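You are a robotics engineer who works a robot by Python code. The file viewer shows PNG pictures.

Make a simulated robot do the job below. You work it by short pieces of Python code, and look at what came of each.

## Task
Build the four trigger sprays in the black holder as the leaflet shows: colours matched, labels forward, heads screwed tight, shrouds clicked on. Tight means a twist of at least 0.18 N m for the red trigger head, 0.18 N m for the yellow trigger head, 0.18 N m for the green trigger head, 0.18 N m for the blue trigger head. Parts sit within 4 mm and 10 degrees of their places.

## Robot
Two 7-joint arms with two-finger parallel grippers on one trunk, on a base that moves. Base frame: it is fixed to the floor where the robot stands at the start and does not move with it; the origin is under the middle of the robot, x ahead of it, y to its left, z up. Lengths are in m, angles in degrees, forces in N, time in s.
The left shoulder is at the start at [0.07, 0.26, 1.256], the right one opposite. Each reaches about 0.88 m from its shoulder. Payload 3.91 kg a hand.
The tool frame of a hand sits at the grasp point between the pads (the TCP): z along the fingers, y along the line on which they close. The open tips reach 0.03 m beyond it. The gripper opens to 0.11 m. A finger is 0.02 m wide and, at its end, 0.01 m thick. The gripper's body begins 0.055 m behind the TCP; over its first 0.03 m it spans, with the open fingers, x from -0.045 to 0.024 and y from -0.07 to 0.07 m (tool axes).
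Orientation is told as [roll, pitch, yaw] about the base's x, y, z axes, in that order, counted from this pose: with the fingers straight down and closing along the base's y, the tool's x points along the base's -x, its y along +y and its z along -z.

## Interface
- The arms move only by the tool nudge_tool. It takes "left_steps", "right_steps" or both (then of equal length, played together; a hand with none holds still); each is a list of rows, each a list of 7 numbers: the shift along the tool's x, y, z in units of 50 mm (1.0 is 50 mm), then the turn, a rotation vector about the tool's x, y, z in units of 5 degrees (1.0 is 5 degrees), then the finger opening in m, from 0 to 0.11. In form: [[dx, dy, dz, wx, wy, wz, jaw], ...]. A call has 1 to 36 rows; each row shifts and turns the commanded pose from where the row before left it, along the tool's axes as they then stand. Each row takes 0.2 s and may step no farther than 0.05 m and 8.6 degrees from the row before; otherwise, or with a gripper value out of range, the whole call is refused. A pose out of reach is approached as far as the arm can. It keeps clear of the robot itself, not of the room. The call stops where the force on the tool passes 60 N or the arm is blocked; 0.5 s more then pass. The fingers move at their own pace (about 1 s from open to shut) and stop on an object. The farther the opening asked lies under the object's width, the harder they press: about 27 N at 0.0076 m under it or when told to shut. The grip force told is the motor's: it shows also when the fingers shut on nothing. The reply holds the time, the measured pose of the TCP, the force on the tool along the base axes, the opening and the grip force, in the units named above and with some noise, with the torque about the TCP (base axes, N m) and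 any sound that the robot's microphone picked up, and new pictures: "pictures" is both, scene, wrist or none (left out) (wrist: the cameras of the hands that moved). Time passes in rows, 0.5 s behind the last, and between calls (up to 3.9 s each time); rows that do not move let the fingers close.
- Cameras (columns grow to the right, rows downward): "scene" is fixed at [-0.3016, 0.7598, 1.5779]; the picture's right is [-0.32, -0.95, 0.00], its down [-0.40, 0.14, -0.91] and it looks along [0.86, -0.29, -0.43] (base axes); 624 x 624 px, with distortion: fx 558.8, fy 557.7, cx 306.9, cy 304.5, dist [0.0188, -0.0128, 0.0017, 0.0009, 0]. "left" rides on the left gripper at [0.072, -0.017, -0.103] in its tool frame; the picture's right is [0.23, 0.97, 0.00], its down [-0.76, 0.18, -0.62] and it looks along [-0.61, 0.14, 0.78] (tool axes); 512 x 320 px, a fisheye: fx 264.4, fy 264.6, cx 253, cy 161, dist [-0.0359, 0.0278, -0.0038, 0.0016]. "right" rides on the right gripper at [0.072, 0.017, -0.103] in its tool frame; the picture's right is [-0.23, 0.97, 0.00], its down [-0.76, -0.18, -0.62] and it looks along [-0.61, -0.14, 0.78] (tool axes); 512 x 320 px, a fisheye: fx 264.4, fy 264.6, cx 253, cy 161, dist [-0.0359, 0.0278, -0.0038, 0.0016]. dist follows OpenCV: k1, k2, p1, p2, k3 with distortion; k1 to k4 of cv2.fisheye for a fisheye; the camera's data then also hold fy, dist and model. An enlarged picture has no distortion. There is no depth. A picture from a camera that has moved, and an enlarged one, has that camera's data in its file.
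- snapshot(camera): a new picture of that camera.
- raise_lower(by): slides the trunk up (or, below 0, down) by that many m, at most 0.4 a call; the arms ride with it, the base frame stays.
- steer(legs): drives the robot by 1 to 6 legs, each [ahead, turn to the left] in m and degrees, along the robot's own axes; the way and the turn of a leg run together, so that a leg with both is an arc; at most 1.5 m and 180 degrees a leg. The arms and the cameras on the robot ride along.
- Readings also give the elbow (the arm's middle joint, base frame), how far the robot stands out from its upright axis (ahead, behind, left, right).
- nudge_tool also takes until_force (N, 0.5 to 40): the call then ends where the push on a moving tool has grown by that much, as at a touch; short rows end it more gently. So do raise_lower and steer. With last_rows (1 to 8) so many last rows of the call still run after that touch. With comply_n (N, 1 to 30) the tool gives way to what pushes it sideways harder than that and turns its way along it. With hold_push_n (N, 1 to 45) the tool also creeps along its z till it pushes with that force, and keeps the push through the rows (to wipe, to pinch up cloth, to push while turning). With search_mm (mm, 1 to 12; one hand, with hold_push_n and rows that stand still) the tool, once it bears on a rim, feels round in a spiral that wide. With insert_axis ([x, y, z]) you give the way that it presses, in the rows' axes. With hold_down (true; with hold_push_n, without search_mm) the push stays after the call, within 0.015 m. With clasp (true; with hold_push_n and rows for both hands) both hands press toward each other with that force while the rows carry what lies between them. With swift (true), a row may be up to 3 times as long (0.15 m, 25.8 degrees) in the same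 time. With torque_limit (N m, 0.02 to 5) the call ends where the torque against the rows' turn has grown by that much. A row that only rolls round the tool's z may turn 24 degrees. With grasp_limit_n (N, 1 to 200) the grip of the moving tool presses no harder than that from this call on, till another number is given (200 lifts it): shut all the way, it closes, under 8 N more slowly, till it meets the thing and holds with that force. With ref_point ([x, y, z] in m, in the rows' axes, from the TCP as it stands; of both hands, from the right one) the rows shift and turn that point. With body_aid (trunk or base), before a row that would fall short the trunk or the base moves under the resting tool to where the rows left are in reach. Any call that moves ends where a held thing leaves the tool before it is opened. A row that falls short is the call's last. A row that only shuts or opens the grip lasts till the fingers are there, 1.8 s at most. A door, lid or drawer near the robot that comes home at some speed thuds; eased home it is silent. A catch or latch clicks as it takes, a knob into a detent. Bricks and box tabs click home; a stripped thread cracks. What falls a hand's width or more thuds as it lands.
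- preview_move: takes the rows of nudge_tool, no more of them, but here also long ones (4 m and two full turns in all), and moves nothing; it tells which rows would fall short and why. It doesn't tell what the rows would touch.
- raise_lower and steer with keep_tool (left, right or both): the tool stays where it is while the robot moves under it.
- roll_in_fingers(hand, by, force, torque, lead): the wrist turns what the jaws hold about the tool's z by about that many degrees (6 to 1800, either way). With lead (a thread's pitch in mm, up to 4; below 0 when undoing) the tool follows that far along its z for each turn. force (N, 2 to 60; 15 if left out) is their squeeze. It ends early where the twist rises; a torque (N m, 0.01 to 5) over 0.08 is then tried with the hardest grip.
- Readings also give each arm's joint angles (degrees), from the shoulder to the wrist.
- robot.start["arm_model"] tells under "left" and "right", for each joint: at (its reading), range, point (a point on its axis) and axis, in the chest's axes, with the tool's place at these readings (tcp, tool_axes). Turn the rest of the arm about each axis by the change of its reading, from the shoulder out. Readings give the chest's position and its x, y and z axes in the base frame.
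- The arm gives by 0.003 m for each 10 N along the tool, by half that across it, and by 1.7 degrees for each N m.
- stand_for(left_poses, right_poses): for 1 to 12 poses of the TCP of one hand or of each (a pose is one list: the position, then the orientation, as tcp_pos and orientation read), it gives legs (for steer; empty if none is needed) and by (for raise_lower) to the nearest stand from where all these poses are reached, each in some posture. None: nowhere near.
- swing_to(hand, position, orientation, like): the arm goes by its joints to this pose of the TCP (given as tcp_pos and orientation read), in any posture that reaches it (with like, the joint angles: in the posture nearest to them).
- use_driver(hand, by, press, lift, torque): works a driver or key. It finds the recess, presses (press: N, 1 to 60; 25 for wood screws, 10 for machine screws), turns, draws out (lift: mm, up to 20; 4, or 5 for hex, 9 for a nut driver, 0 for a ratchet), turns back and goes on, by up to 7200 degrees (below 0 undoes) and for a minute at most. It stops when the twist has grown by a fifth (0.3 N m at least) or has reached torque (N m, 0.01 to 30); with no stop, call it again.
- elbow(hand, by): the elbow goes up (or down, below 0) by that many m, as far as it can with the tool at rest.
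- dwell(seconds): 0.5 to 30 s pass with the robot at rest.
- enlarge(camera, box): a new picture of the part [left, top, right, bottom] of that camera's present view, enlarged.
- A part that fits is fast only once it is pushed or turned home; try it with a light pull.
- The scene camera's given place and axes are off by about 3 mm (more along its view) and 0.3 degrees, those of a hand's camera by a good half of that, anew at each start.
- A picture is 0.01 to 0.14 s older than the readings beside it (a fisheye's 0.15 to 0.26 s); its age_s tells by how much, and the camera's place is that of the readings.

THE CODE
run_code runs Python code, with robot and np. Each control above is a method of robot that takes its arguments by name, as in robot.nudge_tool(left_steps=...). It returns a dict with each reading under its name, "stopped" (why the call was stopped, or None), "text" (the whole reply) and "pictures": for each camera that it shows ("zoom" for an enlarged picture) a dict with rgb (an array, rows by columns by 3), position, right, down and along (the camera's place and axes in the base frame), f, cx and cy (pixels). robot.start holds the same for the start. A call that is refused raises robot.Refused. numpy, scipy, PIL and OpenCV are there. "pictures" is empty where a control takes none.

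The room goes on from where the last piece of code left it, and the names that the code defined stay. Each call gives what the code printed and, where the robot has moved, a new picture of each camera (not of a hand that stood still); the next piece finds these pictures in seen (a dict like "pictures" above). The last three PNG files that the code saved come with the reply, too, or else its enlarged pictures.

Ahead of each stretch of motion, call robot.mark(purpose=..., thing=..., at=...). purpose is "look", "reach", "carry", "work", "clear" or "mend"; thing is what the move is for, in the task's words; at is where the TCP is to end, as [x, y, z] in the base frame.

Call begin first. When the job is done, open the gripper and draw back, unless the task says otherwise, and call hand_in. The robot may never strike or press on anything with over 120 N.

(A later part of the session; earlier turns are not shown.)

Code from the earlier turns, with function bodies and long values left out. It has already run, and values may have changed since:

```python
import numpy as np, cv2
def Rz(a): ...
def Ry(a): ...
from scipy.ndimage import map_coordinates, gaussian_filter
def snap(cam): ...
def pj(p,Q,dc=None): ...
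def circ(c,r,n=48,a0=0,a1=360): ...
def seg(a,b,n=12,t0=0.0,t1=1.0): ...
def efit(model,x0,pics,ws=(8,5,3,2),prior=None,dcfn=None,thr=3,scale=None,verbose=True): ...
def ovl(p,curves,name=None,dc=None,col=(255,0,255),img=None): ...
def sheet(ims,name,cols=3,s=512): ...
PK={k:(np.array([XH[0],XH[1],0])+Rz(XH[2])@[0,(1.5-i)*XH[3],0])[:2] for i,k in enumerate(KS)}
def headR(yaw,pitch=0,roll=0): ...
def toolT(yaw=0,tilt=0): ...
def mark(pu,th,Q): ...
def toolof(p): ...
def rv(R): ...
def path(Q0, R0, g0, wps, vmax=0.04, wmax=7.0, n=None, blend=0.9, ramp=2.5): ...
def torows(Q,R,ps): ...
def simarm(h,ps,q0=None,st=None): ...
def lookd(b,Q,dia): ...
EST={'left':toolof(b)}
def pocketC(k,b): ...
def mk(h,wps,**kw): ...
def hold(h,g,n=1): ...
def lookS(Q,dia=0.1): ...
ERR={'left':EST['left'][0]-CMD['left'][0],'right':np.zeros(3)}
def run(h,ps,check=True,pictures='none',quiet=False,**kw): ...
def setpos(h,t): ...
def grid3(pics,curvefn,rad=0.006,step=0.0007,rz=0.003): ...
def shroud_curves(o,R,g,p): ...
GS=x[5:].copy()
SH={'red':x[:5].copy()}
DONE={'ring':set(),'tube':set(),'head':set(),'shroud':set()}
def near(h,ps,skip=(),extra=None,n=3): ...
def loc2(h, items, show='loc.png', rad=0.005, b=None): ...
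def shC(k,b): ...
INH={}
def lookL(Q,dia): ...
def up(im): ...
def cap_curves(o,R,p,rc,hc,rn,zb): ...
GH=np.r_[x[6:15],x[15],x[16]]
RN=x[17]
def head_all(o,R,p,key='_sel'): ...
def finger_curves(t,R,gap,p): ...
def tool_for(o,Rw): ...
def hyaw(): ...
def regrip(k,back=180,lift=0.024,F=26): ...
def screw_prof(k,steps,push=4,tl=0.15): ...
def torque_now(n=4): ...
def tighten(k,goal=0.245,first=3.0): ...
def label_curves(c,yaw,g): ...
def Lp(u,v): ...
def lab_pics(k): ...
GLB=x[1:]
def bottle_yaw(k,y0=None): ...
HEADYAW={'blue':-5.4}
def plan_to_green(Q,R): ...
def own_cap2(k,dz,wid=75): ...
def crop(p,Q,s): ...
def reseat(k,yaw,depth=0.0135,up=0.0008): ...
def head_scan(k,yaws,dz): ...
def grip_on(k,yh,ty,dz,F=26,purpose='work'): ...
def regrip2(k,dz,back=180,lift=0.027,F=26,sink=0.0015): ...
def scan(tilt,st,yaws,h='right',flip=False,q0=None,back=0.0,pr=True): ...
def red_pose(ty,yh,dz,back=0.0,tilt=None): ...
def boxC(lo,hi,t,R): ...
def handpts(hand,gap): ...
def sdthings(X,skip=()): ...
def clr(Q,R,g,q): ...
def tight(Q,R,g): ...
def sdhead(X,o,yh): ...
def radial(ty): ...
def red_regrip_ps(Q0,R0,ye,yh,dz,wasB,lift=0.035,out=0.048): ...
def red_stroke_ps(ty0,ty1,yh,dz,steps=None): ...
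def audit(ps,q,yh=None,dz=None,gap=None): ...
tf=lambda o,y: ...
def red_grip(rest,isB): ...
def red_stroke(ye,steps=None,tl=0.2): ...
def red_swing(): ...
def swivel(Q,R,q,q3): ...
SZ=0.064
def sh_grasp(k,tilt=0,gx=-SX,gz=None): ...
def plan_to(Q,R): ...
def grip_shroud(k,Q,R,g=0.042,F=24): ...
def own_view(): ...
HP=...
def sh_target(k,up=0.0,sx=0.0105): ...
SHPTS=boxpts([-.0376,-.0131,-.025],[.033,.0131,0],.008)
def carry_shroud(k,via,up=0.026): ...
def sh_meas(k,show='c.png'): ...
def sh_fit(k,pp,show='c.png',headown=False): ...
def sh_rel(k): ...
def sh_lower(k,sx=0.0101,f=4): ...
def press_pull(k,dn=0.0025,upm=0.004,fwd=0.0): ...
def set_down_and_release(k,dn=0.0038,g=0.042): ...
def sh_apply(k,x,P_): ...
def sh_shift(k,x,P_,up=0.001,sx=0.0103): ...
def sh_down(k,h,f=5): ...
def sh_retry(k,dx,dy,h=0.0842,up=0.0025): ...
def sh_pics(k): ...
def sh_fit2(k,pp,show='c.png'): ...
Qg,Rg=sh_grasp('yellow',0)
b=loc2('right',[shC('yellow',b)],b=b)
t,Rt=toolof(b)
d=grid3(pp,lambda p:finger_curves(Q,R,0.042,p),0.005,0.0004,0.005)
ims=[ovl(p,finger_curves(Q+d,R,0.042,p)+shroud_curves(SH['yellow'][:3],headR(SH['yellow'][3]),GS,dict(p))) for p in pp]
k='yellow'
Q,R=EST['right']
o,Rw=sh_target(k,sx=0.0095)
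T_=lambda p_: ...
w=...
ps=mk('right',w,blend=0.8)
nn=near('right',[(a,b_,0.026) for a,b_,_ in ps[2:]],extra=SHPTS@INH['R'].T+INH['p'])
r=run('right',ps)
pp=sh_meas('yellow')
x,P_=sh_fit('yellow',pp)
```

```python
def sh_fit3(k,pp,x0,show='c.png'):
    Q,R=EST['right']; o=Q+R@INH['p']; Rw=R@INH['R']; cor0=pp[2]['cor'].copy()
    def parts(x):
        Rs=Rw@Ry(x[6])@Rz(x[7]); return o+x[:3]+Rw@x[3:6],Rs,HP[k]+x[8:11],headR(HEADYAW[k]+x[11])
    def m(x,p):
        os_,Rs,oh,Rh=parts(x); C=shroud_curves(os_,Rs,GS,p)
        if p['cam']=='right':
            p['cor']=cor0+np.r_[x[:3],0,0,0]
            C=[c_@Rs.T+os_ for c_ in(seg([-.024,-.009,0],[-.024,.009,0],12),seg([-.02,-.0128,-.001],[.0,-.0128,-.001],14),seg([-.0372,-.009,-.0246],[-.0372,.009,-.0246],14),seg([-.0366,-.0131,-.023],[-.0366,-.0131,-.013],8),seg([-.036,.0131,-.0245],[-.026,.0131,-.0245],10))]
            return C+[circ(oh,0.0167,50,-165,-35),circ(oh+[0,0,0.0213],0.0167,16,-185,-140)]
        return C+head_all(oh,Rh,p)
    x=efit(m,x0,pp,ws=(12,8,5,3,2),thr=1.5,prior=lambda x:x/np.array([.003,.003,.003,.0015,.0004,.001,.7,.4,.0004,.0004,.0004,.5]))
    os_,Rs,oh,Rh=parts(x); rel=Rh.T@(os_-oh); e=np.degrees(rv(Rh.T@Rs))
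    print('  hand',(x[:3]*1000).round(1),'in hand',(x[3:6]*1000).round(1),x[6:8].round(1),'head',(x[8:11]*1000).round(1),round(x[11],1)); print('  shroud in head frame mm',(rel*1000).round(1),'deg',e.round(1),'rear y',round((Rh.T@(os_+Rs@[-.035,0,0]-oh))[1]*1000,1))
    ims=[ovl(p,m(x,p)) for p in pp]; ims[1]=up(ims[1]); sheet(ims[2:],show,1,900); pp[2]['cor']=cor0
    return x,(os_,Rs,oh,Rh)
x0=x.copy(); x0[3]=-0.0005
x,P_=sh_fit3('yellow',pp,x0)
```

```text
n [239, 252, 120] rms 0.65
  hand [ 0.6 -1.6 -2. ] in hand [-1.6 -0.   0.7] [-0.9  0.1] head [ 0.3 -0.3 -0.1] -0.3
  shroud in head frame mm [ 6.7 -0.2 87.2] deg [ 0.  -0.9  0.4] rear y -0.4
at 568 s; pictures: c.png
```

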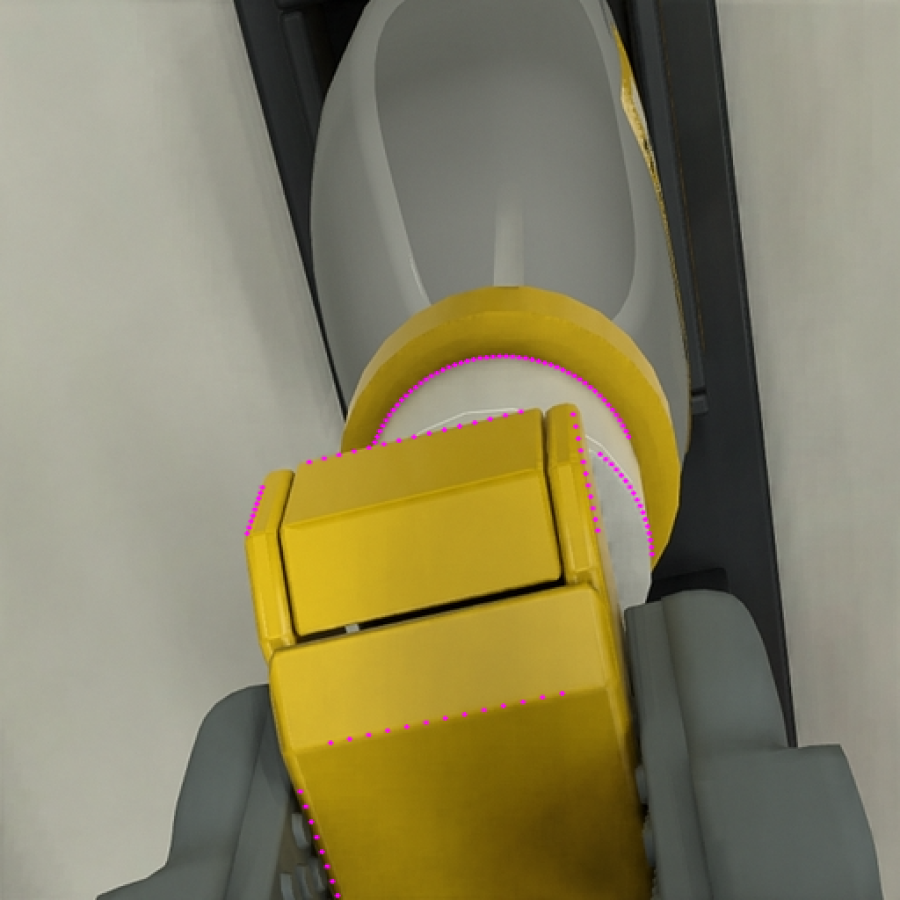

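```python
Q,R=EST['right']; setpos('right',Q+x[:3]); Q=EST['right'][0]; INH['p']=R.T@(P_[0]-Q); HP['yellow']=P_[2]
Rh=P_[3]; Q1=Q+Rh@[0.0003,0,-0.007]; Q2=Q+Rh@[0.003,0,-0.016]; Q3=Q+Rh@[0.003,0,-(0.0872-SZ+0.004)]
ps=mk('right',[(Q1,R,0.0,0.08),(Q2,R,0.0,0.08),(Q3,R,0.0,0.08)],ramp=1.5); mark('carry','yellow shroud',Q3+[0,0,0.004])
r=run('right',ps,until_force=5)
if 'snap' in r['text']: d=press_pull('yellow',upm=0.0045)
else: pp=sh_meas('yellow'); x,P_=sh_fit3('yellow',pp,np.zeros(12))
```

```text
err mm [ 2.6 -1.4 -3. ]
t 570.3 stopped: stopped in row 11 (right hand): the force on the tool changed by as much as was asked; the commanded pose now lies on the row's line, as far along as the tool got
  right [0.8122 0.0985 1.0998] rpy [-0.3 -0.2 91.7] gap 0.0264 grip 23.1 F [-0.  -0.3 -0.1] T [-0.04  0.02  0.04] q [ 103.    9. -121.   62.  -70.   24.   78.]
  > right joints allow a turn about the tool's z of: [100.0, -260.0]
  > heard: snap
  > stopped in row 11 (right hand): the force on the tool changed by as much as was asked; the commanded pose now lies on the row's line, as far along as the tool got
  est [0.8148 0.1008 1.0968] meas [0.8149 0.0978 1.0968]
t 571.9 stopped: None
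  right [0.8122 0.1    1.1036] rpy [-0.4 -0.1 91.7] gap 0.0264 grip 22.5 F [ 0.8 -0.2 -1.2] T [ 0.01 -0.   -0.05] q [ 103.    9. -121.   62.  -70.   24.   78.]
  > right joints allow a turn about the tool's z of: [100.0, -260.0]
  cap moved mm [ 2.  -1.6  2.8]
at 572 s; pictures: scene, right, c.png
```

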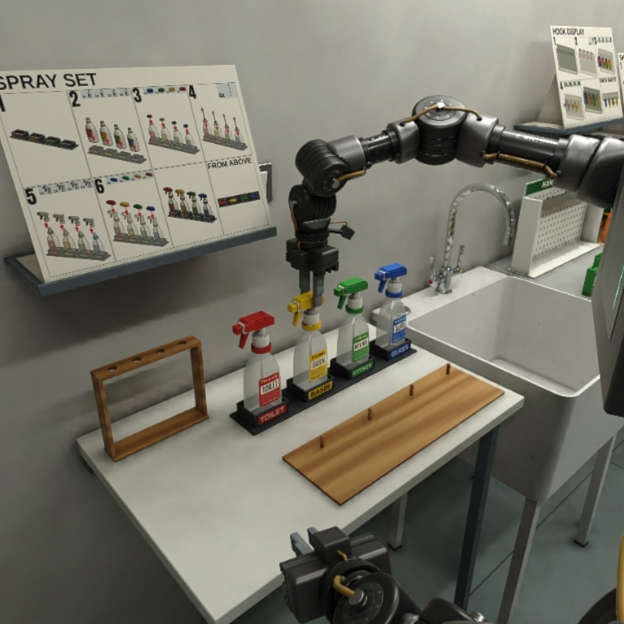

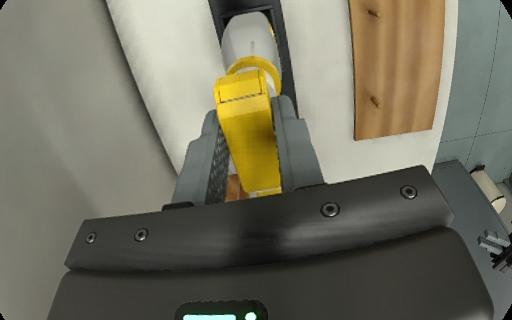

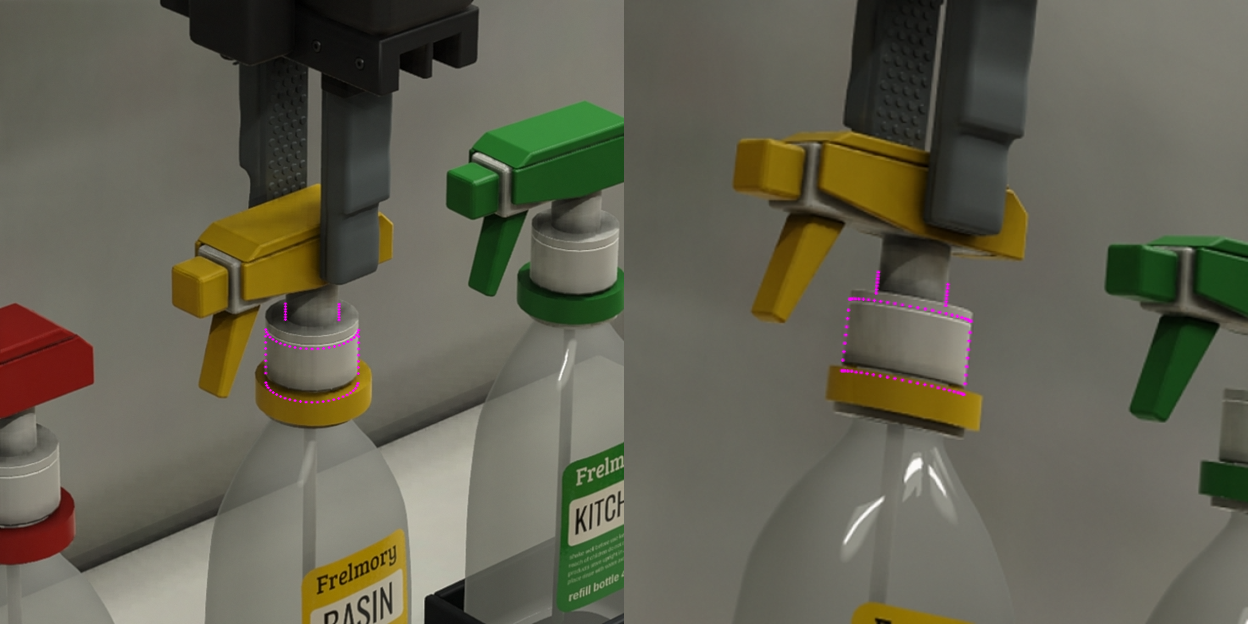

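```python
Q,R=EST['right']; Qf=np.array([0.67,-0.13,1.15]); Rf=toolT(35,28)
plan=lambda Q,R:path(Q,R,0.042,[(Q+[0,0,0.04],R,0.042),(Q+[-0.07,-0.05,0.06],R,0.07),(Qf,Rf,0.09)],blend=0.8)
ps=plan(Q-ERR['right']-[0,0,0.0036],R); simarm('right',ps); DONE['shroud'].add('yellow'); print(near('right',ps[1:]))
r=set_down_and_release('yellow',dn=0.0036)
ps=plan(*EST['right']); mark('clear','yellow shroud',Qf); r=run('right',ps)
ims=[lookS(np.array([0.815,0.13,0.99]),0.3)['rgb'],lookS(np.array([0.815,-0.1,0.99]),0.3)['rgb'],up(lookL(np.array([0.815,0.13,0.99]),0.3)['rgb']),up(lookL(np.array([0.815,-0.1,0.99]),0.3)['rgb'])]
sheet(ims,'a.png',2,700)
```

```text
sim right 15 rows; err 0.000 margin -4 hand-shelf 0.034 arm-shelf 0.042 q7 81..169 end q [ 125.   54. -127.  148.  -64.  -24.  169.]
[('top yellow', 9.7), ('top green', 46.8), ('bottle yellow', 58.4)]
t 572.9 stopped: None
  right [0.8129 0.0999 1.0993] rpy [-0.4 -0.1 92.2] gap 0.0423 grip 0.1 F [ 0.2  0.3 -0.4] T [ 0.05 -0.    0.  ] q [ 103.    9. -121.   62.  -70.   24.   78.]
  > right joints allow a turn about the tool's z of: [100.0, -260.0]
PREVIEW right hand would fall short: row 14, 15 (row 14: joint 3, 4 at its end (1 is at the shoulder); short by 0.01 m and 3.0 degrees; the last pose is in reach with the trunk moved by 0.05 m; with body_aid the robot looks for a place from which the rows are in reach)
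Traceback (most recent call last):
  File "code190", line 6, in <module>
    ps=plan(*EST['right']); mark('clear','yellow shroud',Qf); r=run('right',ps)
                                                                ~~~^^^^^^^^^^^^
  File "code42", line 9, in run
    if 'every row is in reach' not in t: print('PREVIEW',t); raise SystemError('short')
                                                             ^^^^^^^^^^^^^^^^^^^^^^^^^^
SystemError: short
at 573 s; pictures: scene, right
```

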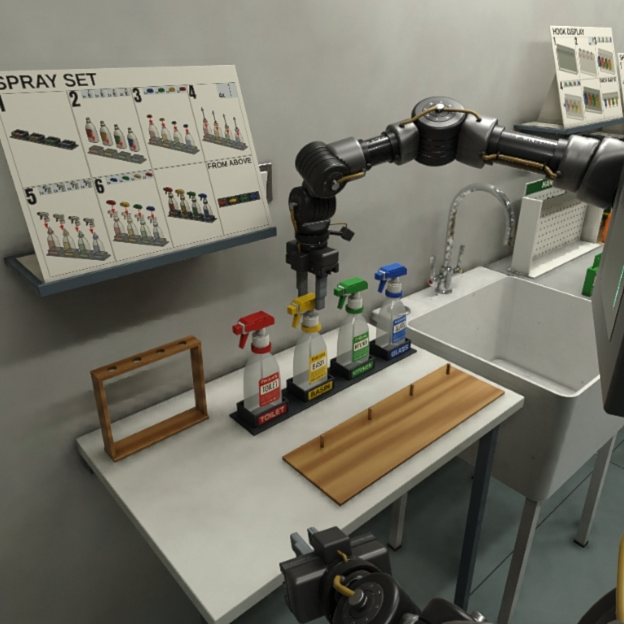

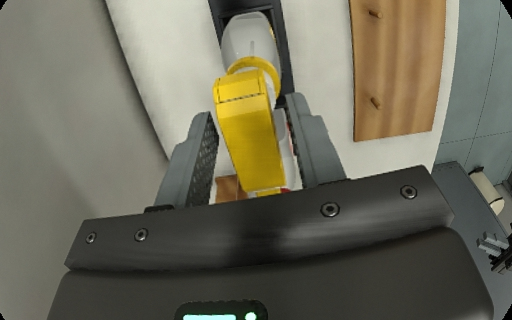

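```python
Q,R=EST['right']
for Qf,Rf in [(np.array([0.70,-0.23,1.15]),toolT(70,18)),(np.array([0.71,-0.2,1.15]),toolT(60,15)),(np.array([0.69,-0.2,1.13]),toolT(80,15))]:
    ps=plan(Q,R); simarm('right',ps); t_=robot.preview_move(right_steps=torows(Q,R,ps))['text']; print(near('right',ps[1:]),t_[:80])
    if 'every row is in reach' in t_: break
mark('clear','yellow shroud',Qf); r=run('right',ps)
ims=[lookS(np.array([0.815,0.13,0.99]),0.3)['rgb'],lookS(np.array([0.815,-0.1,0.99]),0.3)['rgb'],up(lookL(np.array([0.815,0.13,0.99]),0.3)['rgb']),up(lookL(np.array([0.815,-0.1,0.99]),0.3)['rgb'])]
sheet(ims,'a.png',2,700)
```

```text
sim right 13 rows; err 0.000 margin 11 hand-shelf 0.034 arm-shelf 0.042 q7 81..106 end q [ 125.   79. -118.  130.  -73.    6.   99.]
[('top yellow', 10.0), ('top green', 43.7), ('top blue', 50.3)] every row is in reach
t 576.2 stopped: None
  right [ 0.7002 -0.2344  1.1495] rpy [ -0.5 -18.   70.3] gap 0.0897 grip 0.1 F [ 0.7  0.3 -0.5] T [-0.01  0.01 -0.01] q [ 124.   80. -117.  130.  -73.    6.   98.]
  > right joints allow a turn about the tool's z of: [70.0, -270.0]
at 576 s; pictures: scene, right, a.png
```

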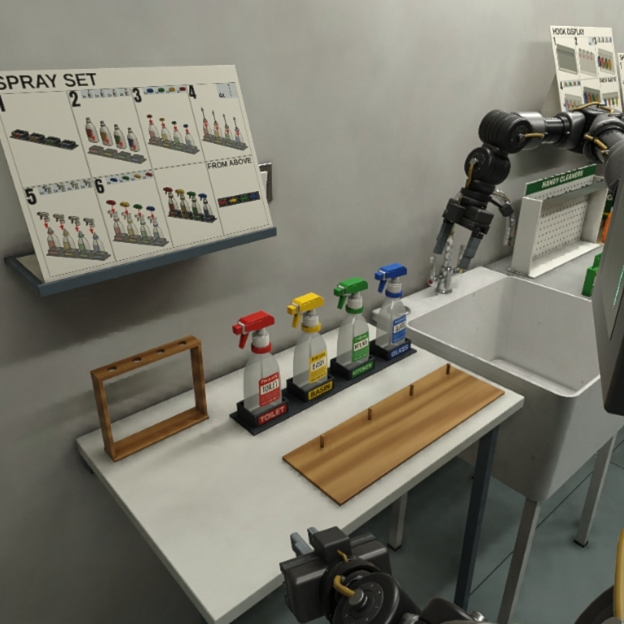

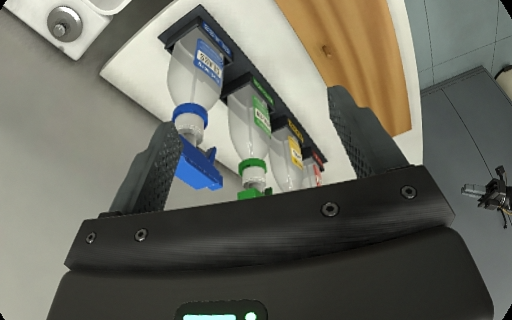

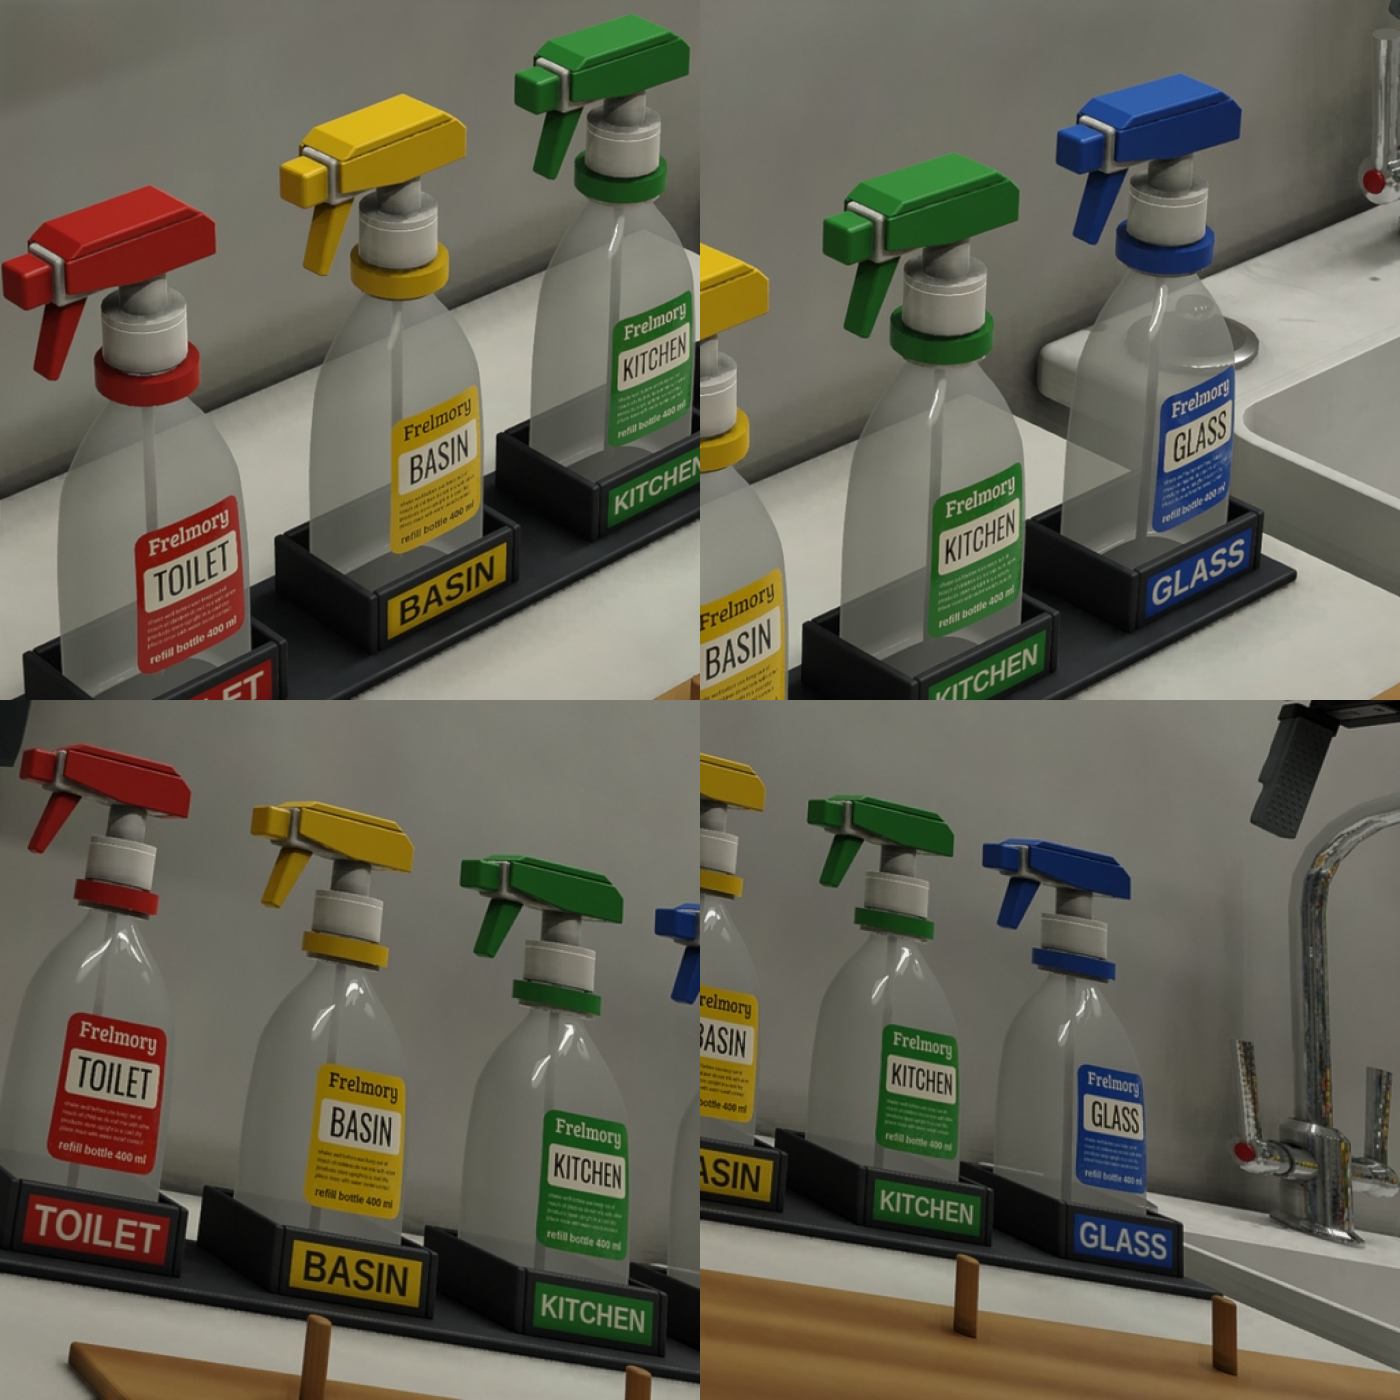

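```python
b=snap('right'); b=loc2('right',[(pocketC('blue',b)[0],0.13),(pocketC('green',b)[0],0.13)],b=b,show=None)
def lookR2(Q,dia):
    p=lookd(b,np.array(Q),dia); p['cor']=b['cor']
    for key in('position','right','down','along'): p[key]=b[key] if False else p[key]
    return p
def final(k,useR):
    c=HP[k]; lp=lab_pics(k); hp=[lookS(c+[0,0.01,0.04]),lookL(c+[0,0.01,0.04],0.11)]
    if useR: lp.append(lookR2(np.r_[PK[k],0.925]+[-0.026,0,0],0.10)); hp.append(lookR2(c+[0,0.01,0.04],0.11))
    for p in lp: p['lab']=True
    y0=bottle_yaw(k)
    def m(x,p):
        if p.get('lab'): return label_curves(c[:2]+x[:2],x[2],GLB)
        o=c+np.r_[x[:2]+x[6:8],x[3]]; Rh=headR(x[4]); return shroud_curves(o+Rh@[x[5],0,SZ],Rh,GS,p)+cap_curves(o,Rh,p,GH[9],GH[10],RN,0)
    x=efit(m,np.r_[0,0,y0,0,HEADYAW[k],0.0108,0,0],lp+hp,ws=(6,4,3,2),thr=1.5,prior=lambda x:np.r_[x[:2]/0.001,x[6:8]/0.0004])
    print(k,'label %.1f head %.1f rel %.1f'%(x[2],x[4],x[4]-x[2]),'off pocket mm',((c[:2]+x[:2]-PK[k])*1000).round(1),'shroud x',round(x[5]*1000,1))
    return [ovl(p,m(x,p)) for p in lp+hp]
for k in('red','yellow','green'): final(k,False)
ims=final('blue',True); sheet(ims,'a.png',3,560)
```

```text
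n [78, 81] rms 0.59
  cor [ 1.5 -0.3 -1.7] [ 0.   -0.08  0.06]
  bottle red yaw 1.4 [ 0.4 -0.7]
n [65, 65, 169, 161] rms 0.76
red label 0.7 head 0.8 rel 0.1 off pocket mm [ 0.3 -0.6] shroud x 10.6
  bottle yellow yaw 2.5 [ 0.7 -0.4]
n [68, 62, 159, 152] rms 0.72
yellow label 1.9 head 1.7 rel -0.2 off pocket mm [0.3 0.1] shroud x 9.5
  bottle green yaw -0.0 [ 0.8 -0.6]
n [69, 63, 167, 166] rms 0.7
green label -0.5 head -1.1 rel -0.6 off pocket mm [ 0.8 -0.2] shroud x 10.3
  bottle blue yaw 3.2 [ 0.5 -1.1]
n [67, 65, 33, 134, 159, 136] rms 0.7
blue label 3.3 head -7.3 rel -10.5 off pocket mm [-0.5  0.8] shroud x 12.3
at 576 s; pictures: a.png
```

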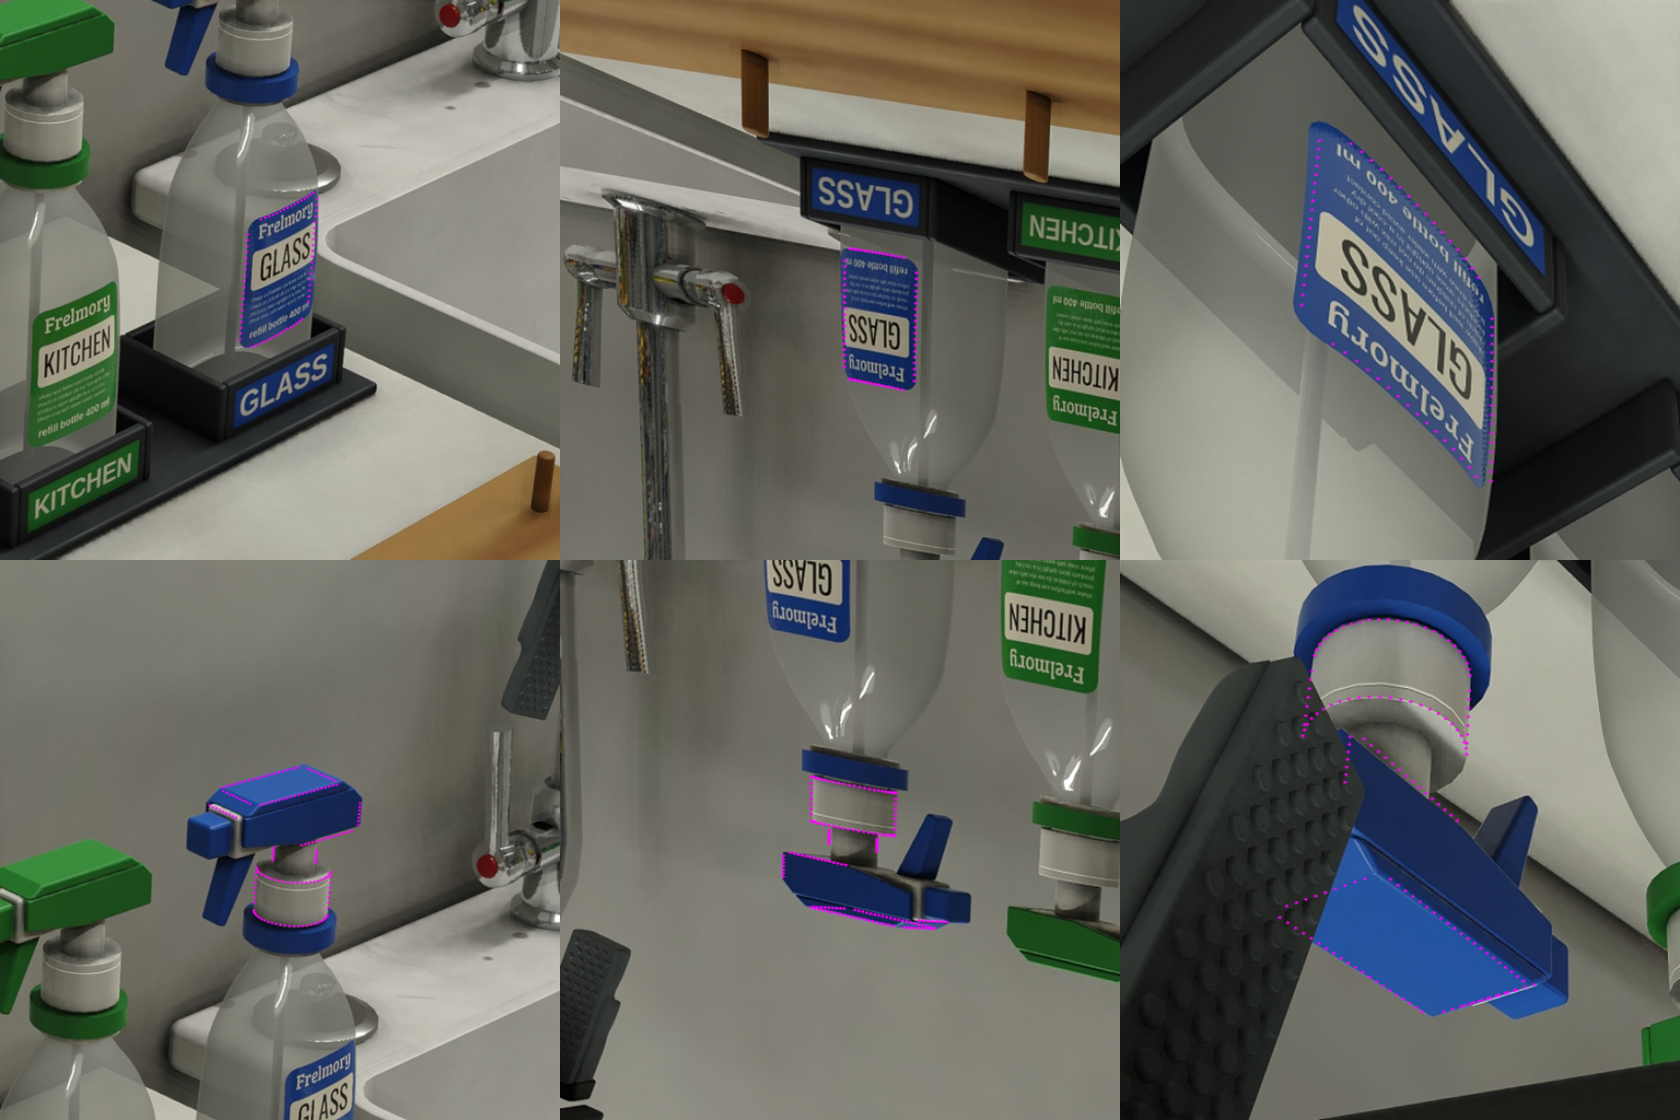

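```python
final('blue',False)
k='blue'; c=HP[k]; out=[]
for rep in range(3):
    pl=lookR2(np.r_[PK[k],0.927]+[-0.026,0,0],0.09); ph=lookR2(c+[0,0.015,0.052],0.085)
    def ml(x,p):
        g=GLB.copy(); g[1]+=x[4]; g[2]+=x[5]; g[0]+=x[6]; g[4]+=x[7]; return [a+[0,0,x[2]] for a in label_curves(c[:2]+x[:2],x[3],g)]
    d=grid3([pl],lambda p:ml(np.r_[0,0,0,3,0,0,0,0],p),0.003,0.0004,0.0001)
    xl=efit(ml,np.r_[d,3,0,0,0,0],[pl],ws=(8,5,3,2),thr=2,prior=lambda x:np.r_[x[:3]/0.002,x[4:]/0.0005])
    def mh(x,p):
        Rh=headR(x[3]); o=c+x[:3]+Rh@[0.0108,0,SZ]
        return [a@Rh.T+o for a in(seg([-.022,.0122,-.0003],[.023,.0122,-.0003],40,0,1),seg([-.008,-.0124+x[4],-.0005],[.023,-.0124+x[4],-.0005],30,0,1),seg([.025+x[5],-.010,0],[.025+x[5],.010,0],20,0,1),seg([-.028,.0131+x[6],-.005],[.03,.0131+x[6],-.005],40,0,1),seg([-.03,.0131+x[7],-.0245],[0.0,.0131+x[7],-.0245],24,0,1))]
    d=grid3([ph],lambda p:mh(np.r_[0,0,0,-6,0,0,0,0],p),0.003,0.0003,0.0001)
    xh=efit(mh,np.r_[d,-6,0,0,0,0],[ph],ws=(6,4,3,2),thr=1.5,prior=lambda x:np.r_[x[:3]/0.002,x[4:]/0.0006])
    print('label',xl.round(4),'\nhead',xh.round(4),'rel',xh[3]-xl[3])
sheet([ovl(pl,ml(xl,pl)),ovl(ph,mh(xh,ph))],'a.png',2,900)
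```

```text
bottle blue yaw 3.2 [ 0.5 -1. ]
n [66, 70, 169, 161] rms 0.68
blue label 2.7 head -4.1 rel -6.8 off pocket mm [ 0.4 -0.9] shroud x 10.3
n [66] rms 0.64
n [159] rms 0.25
label [ 0.0023  0.0003 -0.0015  3.0029  0.0009 -0.001   0.0003 -0.0001] 
head [ 0.     -0.0005  0.0008 -5.8221 -0.0011 -0.     -0.0003 -0.0004] rel -8.82498227370139
n [65] rms 0.65
n [159] rms 0.24
label [ 0.0023  0.0003 -0.0015  3.0044  0.0009 -0.001   0.0003 -0.0001] 
head [ 0.     -0.0005  0.0008 -5.8156 -0.0011 -0.     -0.0003 -0.0005] rel -8.820089197596104
n [65] rms 0.65
n [159] rms 0.25
label [ 0.0023  0.0003 -0.0015  3.0058  0.0009 -0.001   0.0003 -0.0001] 
head [ 0.     -0.0005  0.0008 -5.8213 -0.0011 -0.     -0.0003 -0.0004] rel -8.827094541050732
at 576 s; pictures: a.png
```

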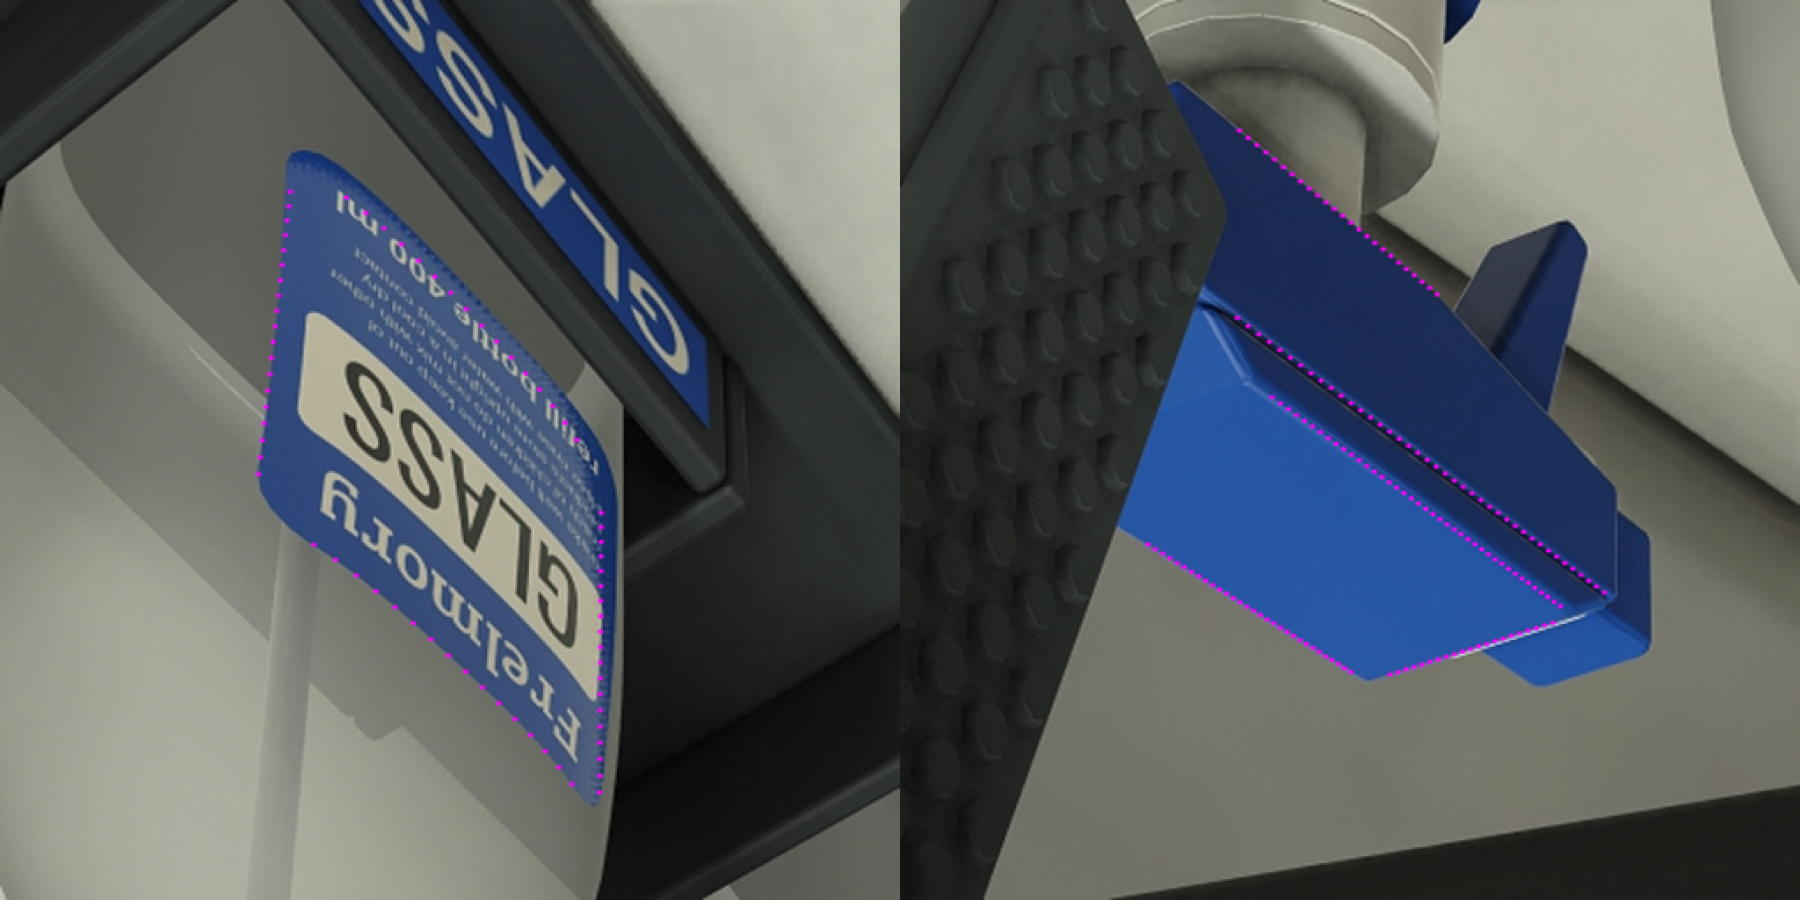

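```python
from scipy.ndimage import binary_fill_holes,label as cclabel,binary_closing
im=pl['rgb'].astype(float); mk_=(im[...,2]-im[...,0])/(im.sum(2)+20)>0.12; mk_=binary_closing(mk_,iterations=2)
L_,n_=cclabel(mk_); u_,v_=pj(pl,np.r_[PK['blue'],0.91]+[-0.027,0,0])[0].astype(int); M_=binary_fill_holes(L_==np.bincount(L_[v_-15:v_+15,u_-15:u_+15].ravel())[1:].argmax()+1)
pm={k_:v_ for k_,v_ in pl.items() if k_ not in('_g','_m')}; pm['rgb']=np.repeat((gaussian_filter(M_*200.,1.0)+30).astype(np.uint8)[...,None],3,2)
for y0 in(0,3,6):
    xl=efit(ml,np.r_[0,0,0,y0,0,0,0,0],[pm],ws=(20,12,6,3),thr=2,prior=lambda x:np.r_[x[:3]/0.002,x[4:]/0.0007]); print(xl.round(4))
sheet([ovl(pm,ml(xl,pm)),ovl(pl,ml(xl,pl))],'a.png',2,800)
```

```text
n [62] rms 0.69
[-0.0005 -0.0015  0.0017  2.8666 -0.0008  0.001   0.0013 -0.0003]
n [62] rms 0.69
[-0.0005 -0.0015  0.0017  2.8662 -0.0008  0.001   0.0013 -0.0003]
n [62] rms 0.69
[-0.0005 -0.0015  0.0017  2.8669 -0.0008  0.001   0.0013 -0.0003]
at 576 s; pictures: a.png
```

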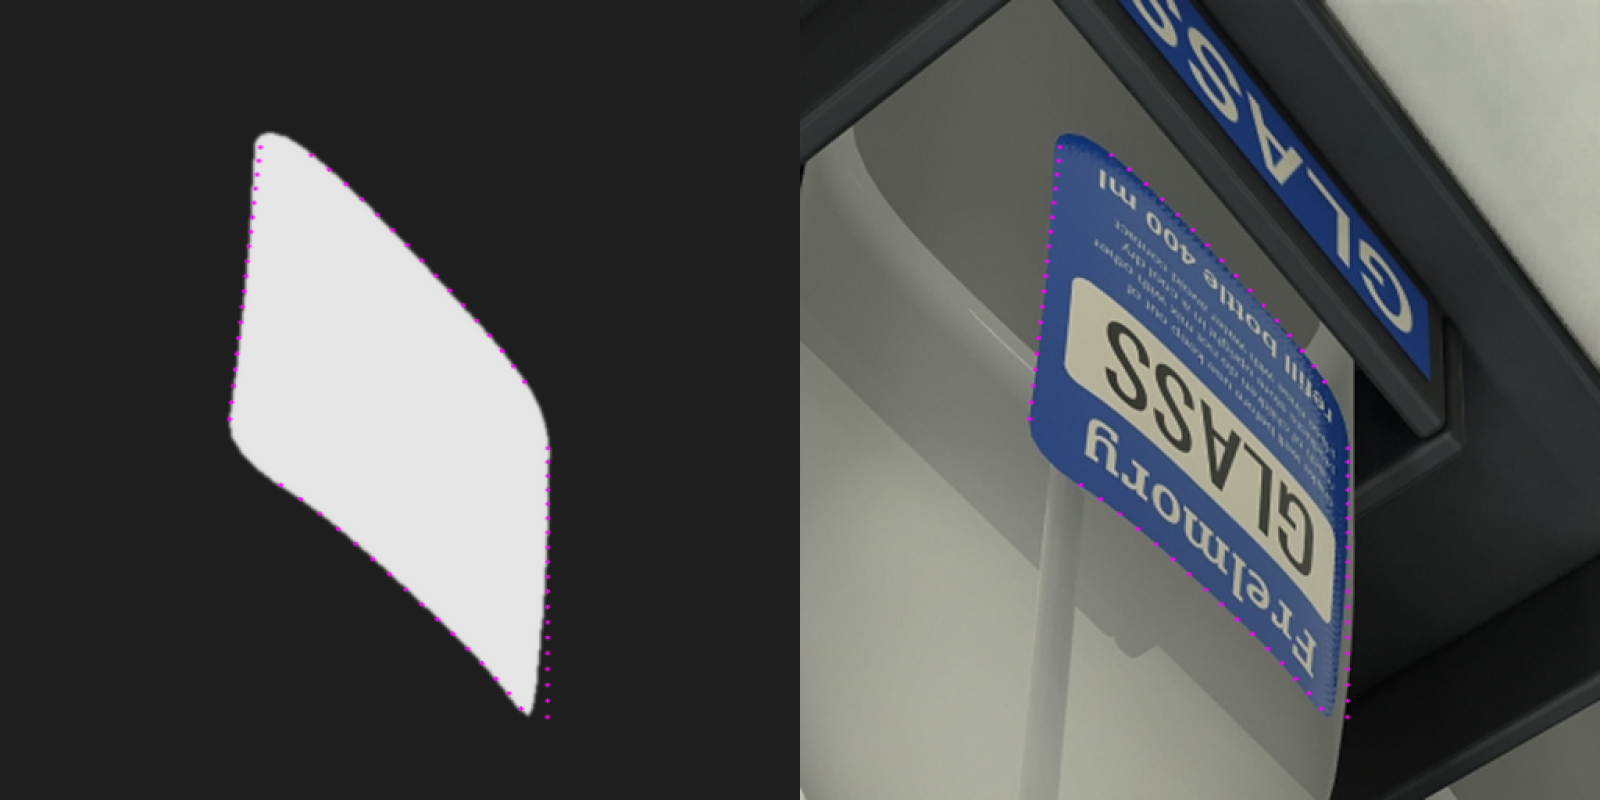

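```python
mark('clear','trigger sprays',EST['left'][0])
r=run('left',hold('left',0.08),check=False)
sheet([lookS(np.array([0.78,0.1,0.95]),0.85)['rgb']],'a.png',1,900)
```

```text
t 577.4 stopped: None
  left [0.3773 0.4839 1.0179] rpy [  0.  -65.8 -18.9] gap 0.08 grip 0.0 F [ 0.  -0.2 -0.1] T [ 0.02  0.02 -0.02] q [  75.   81. -130.  116.   21.    8.   60.]
  > left joints allow a turn about the tool's z of: [230.0, -110.0]
at 577 s; pictures: scene, left, a.png
```

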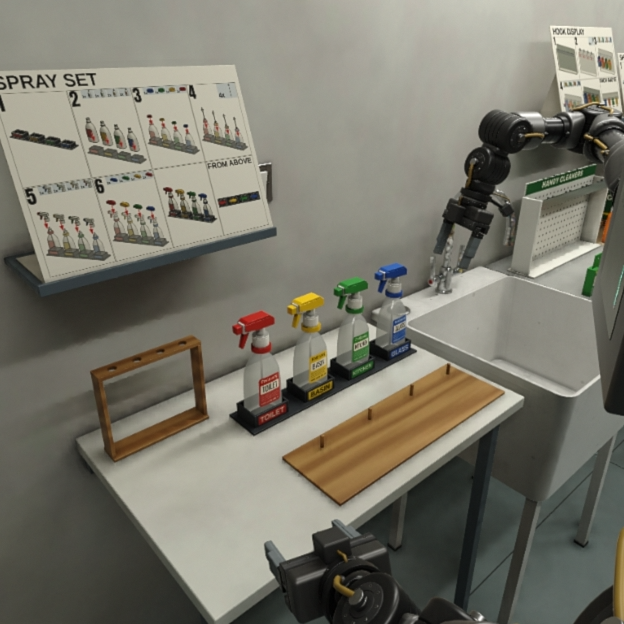

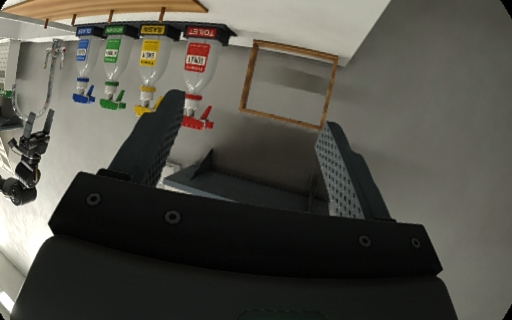

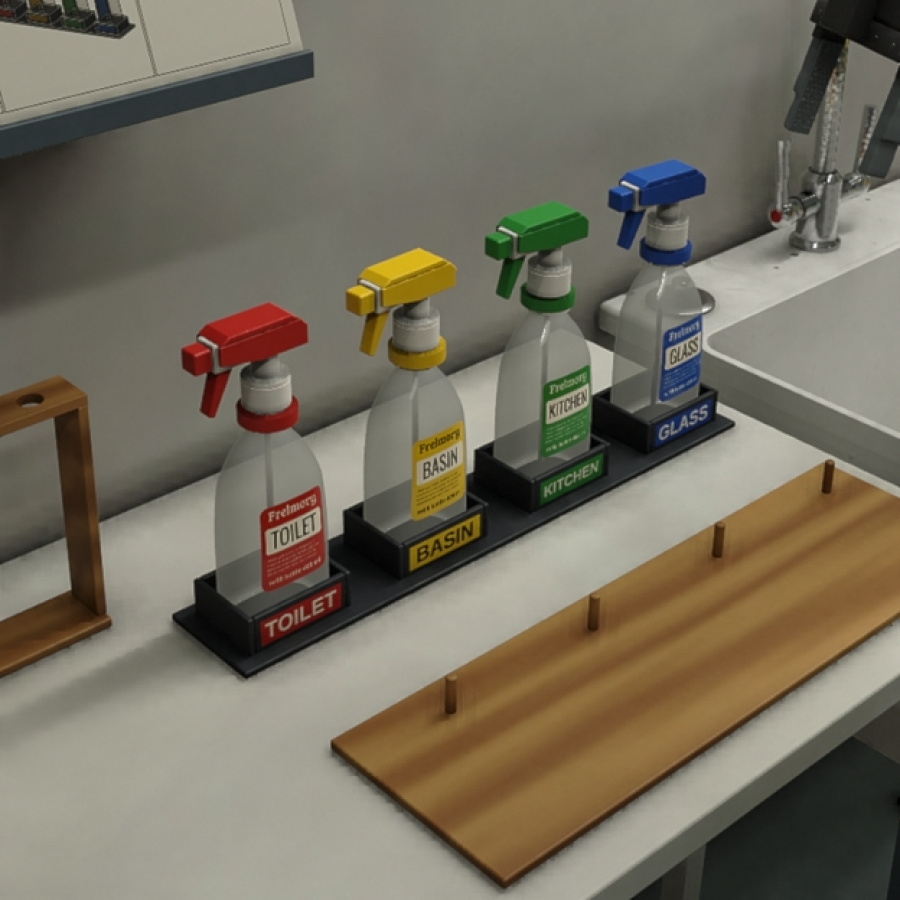

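Request:
hand_in()

```text
Handed in.
```

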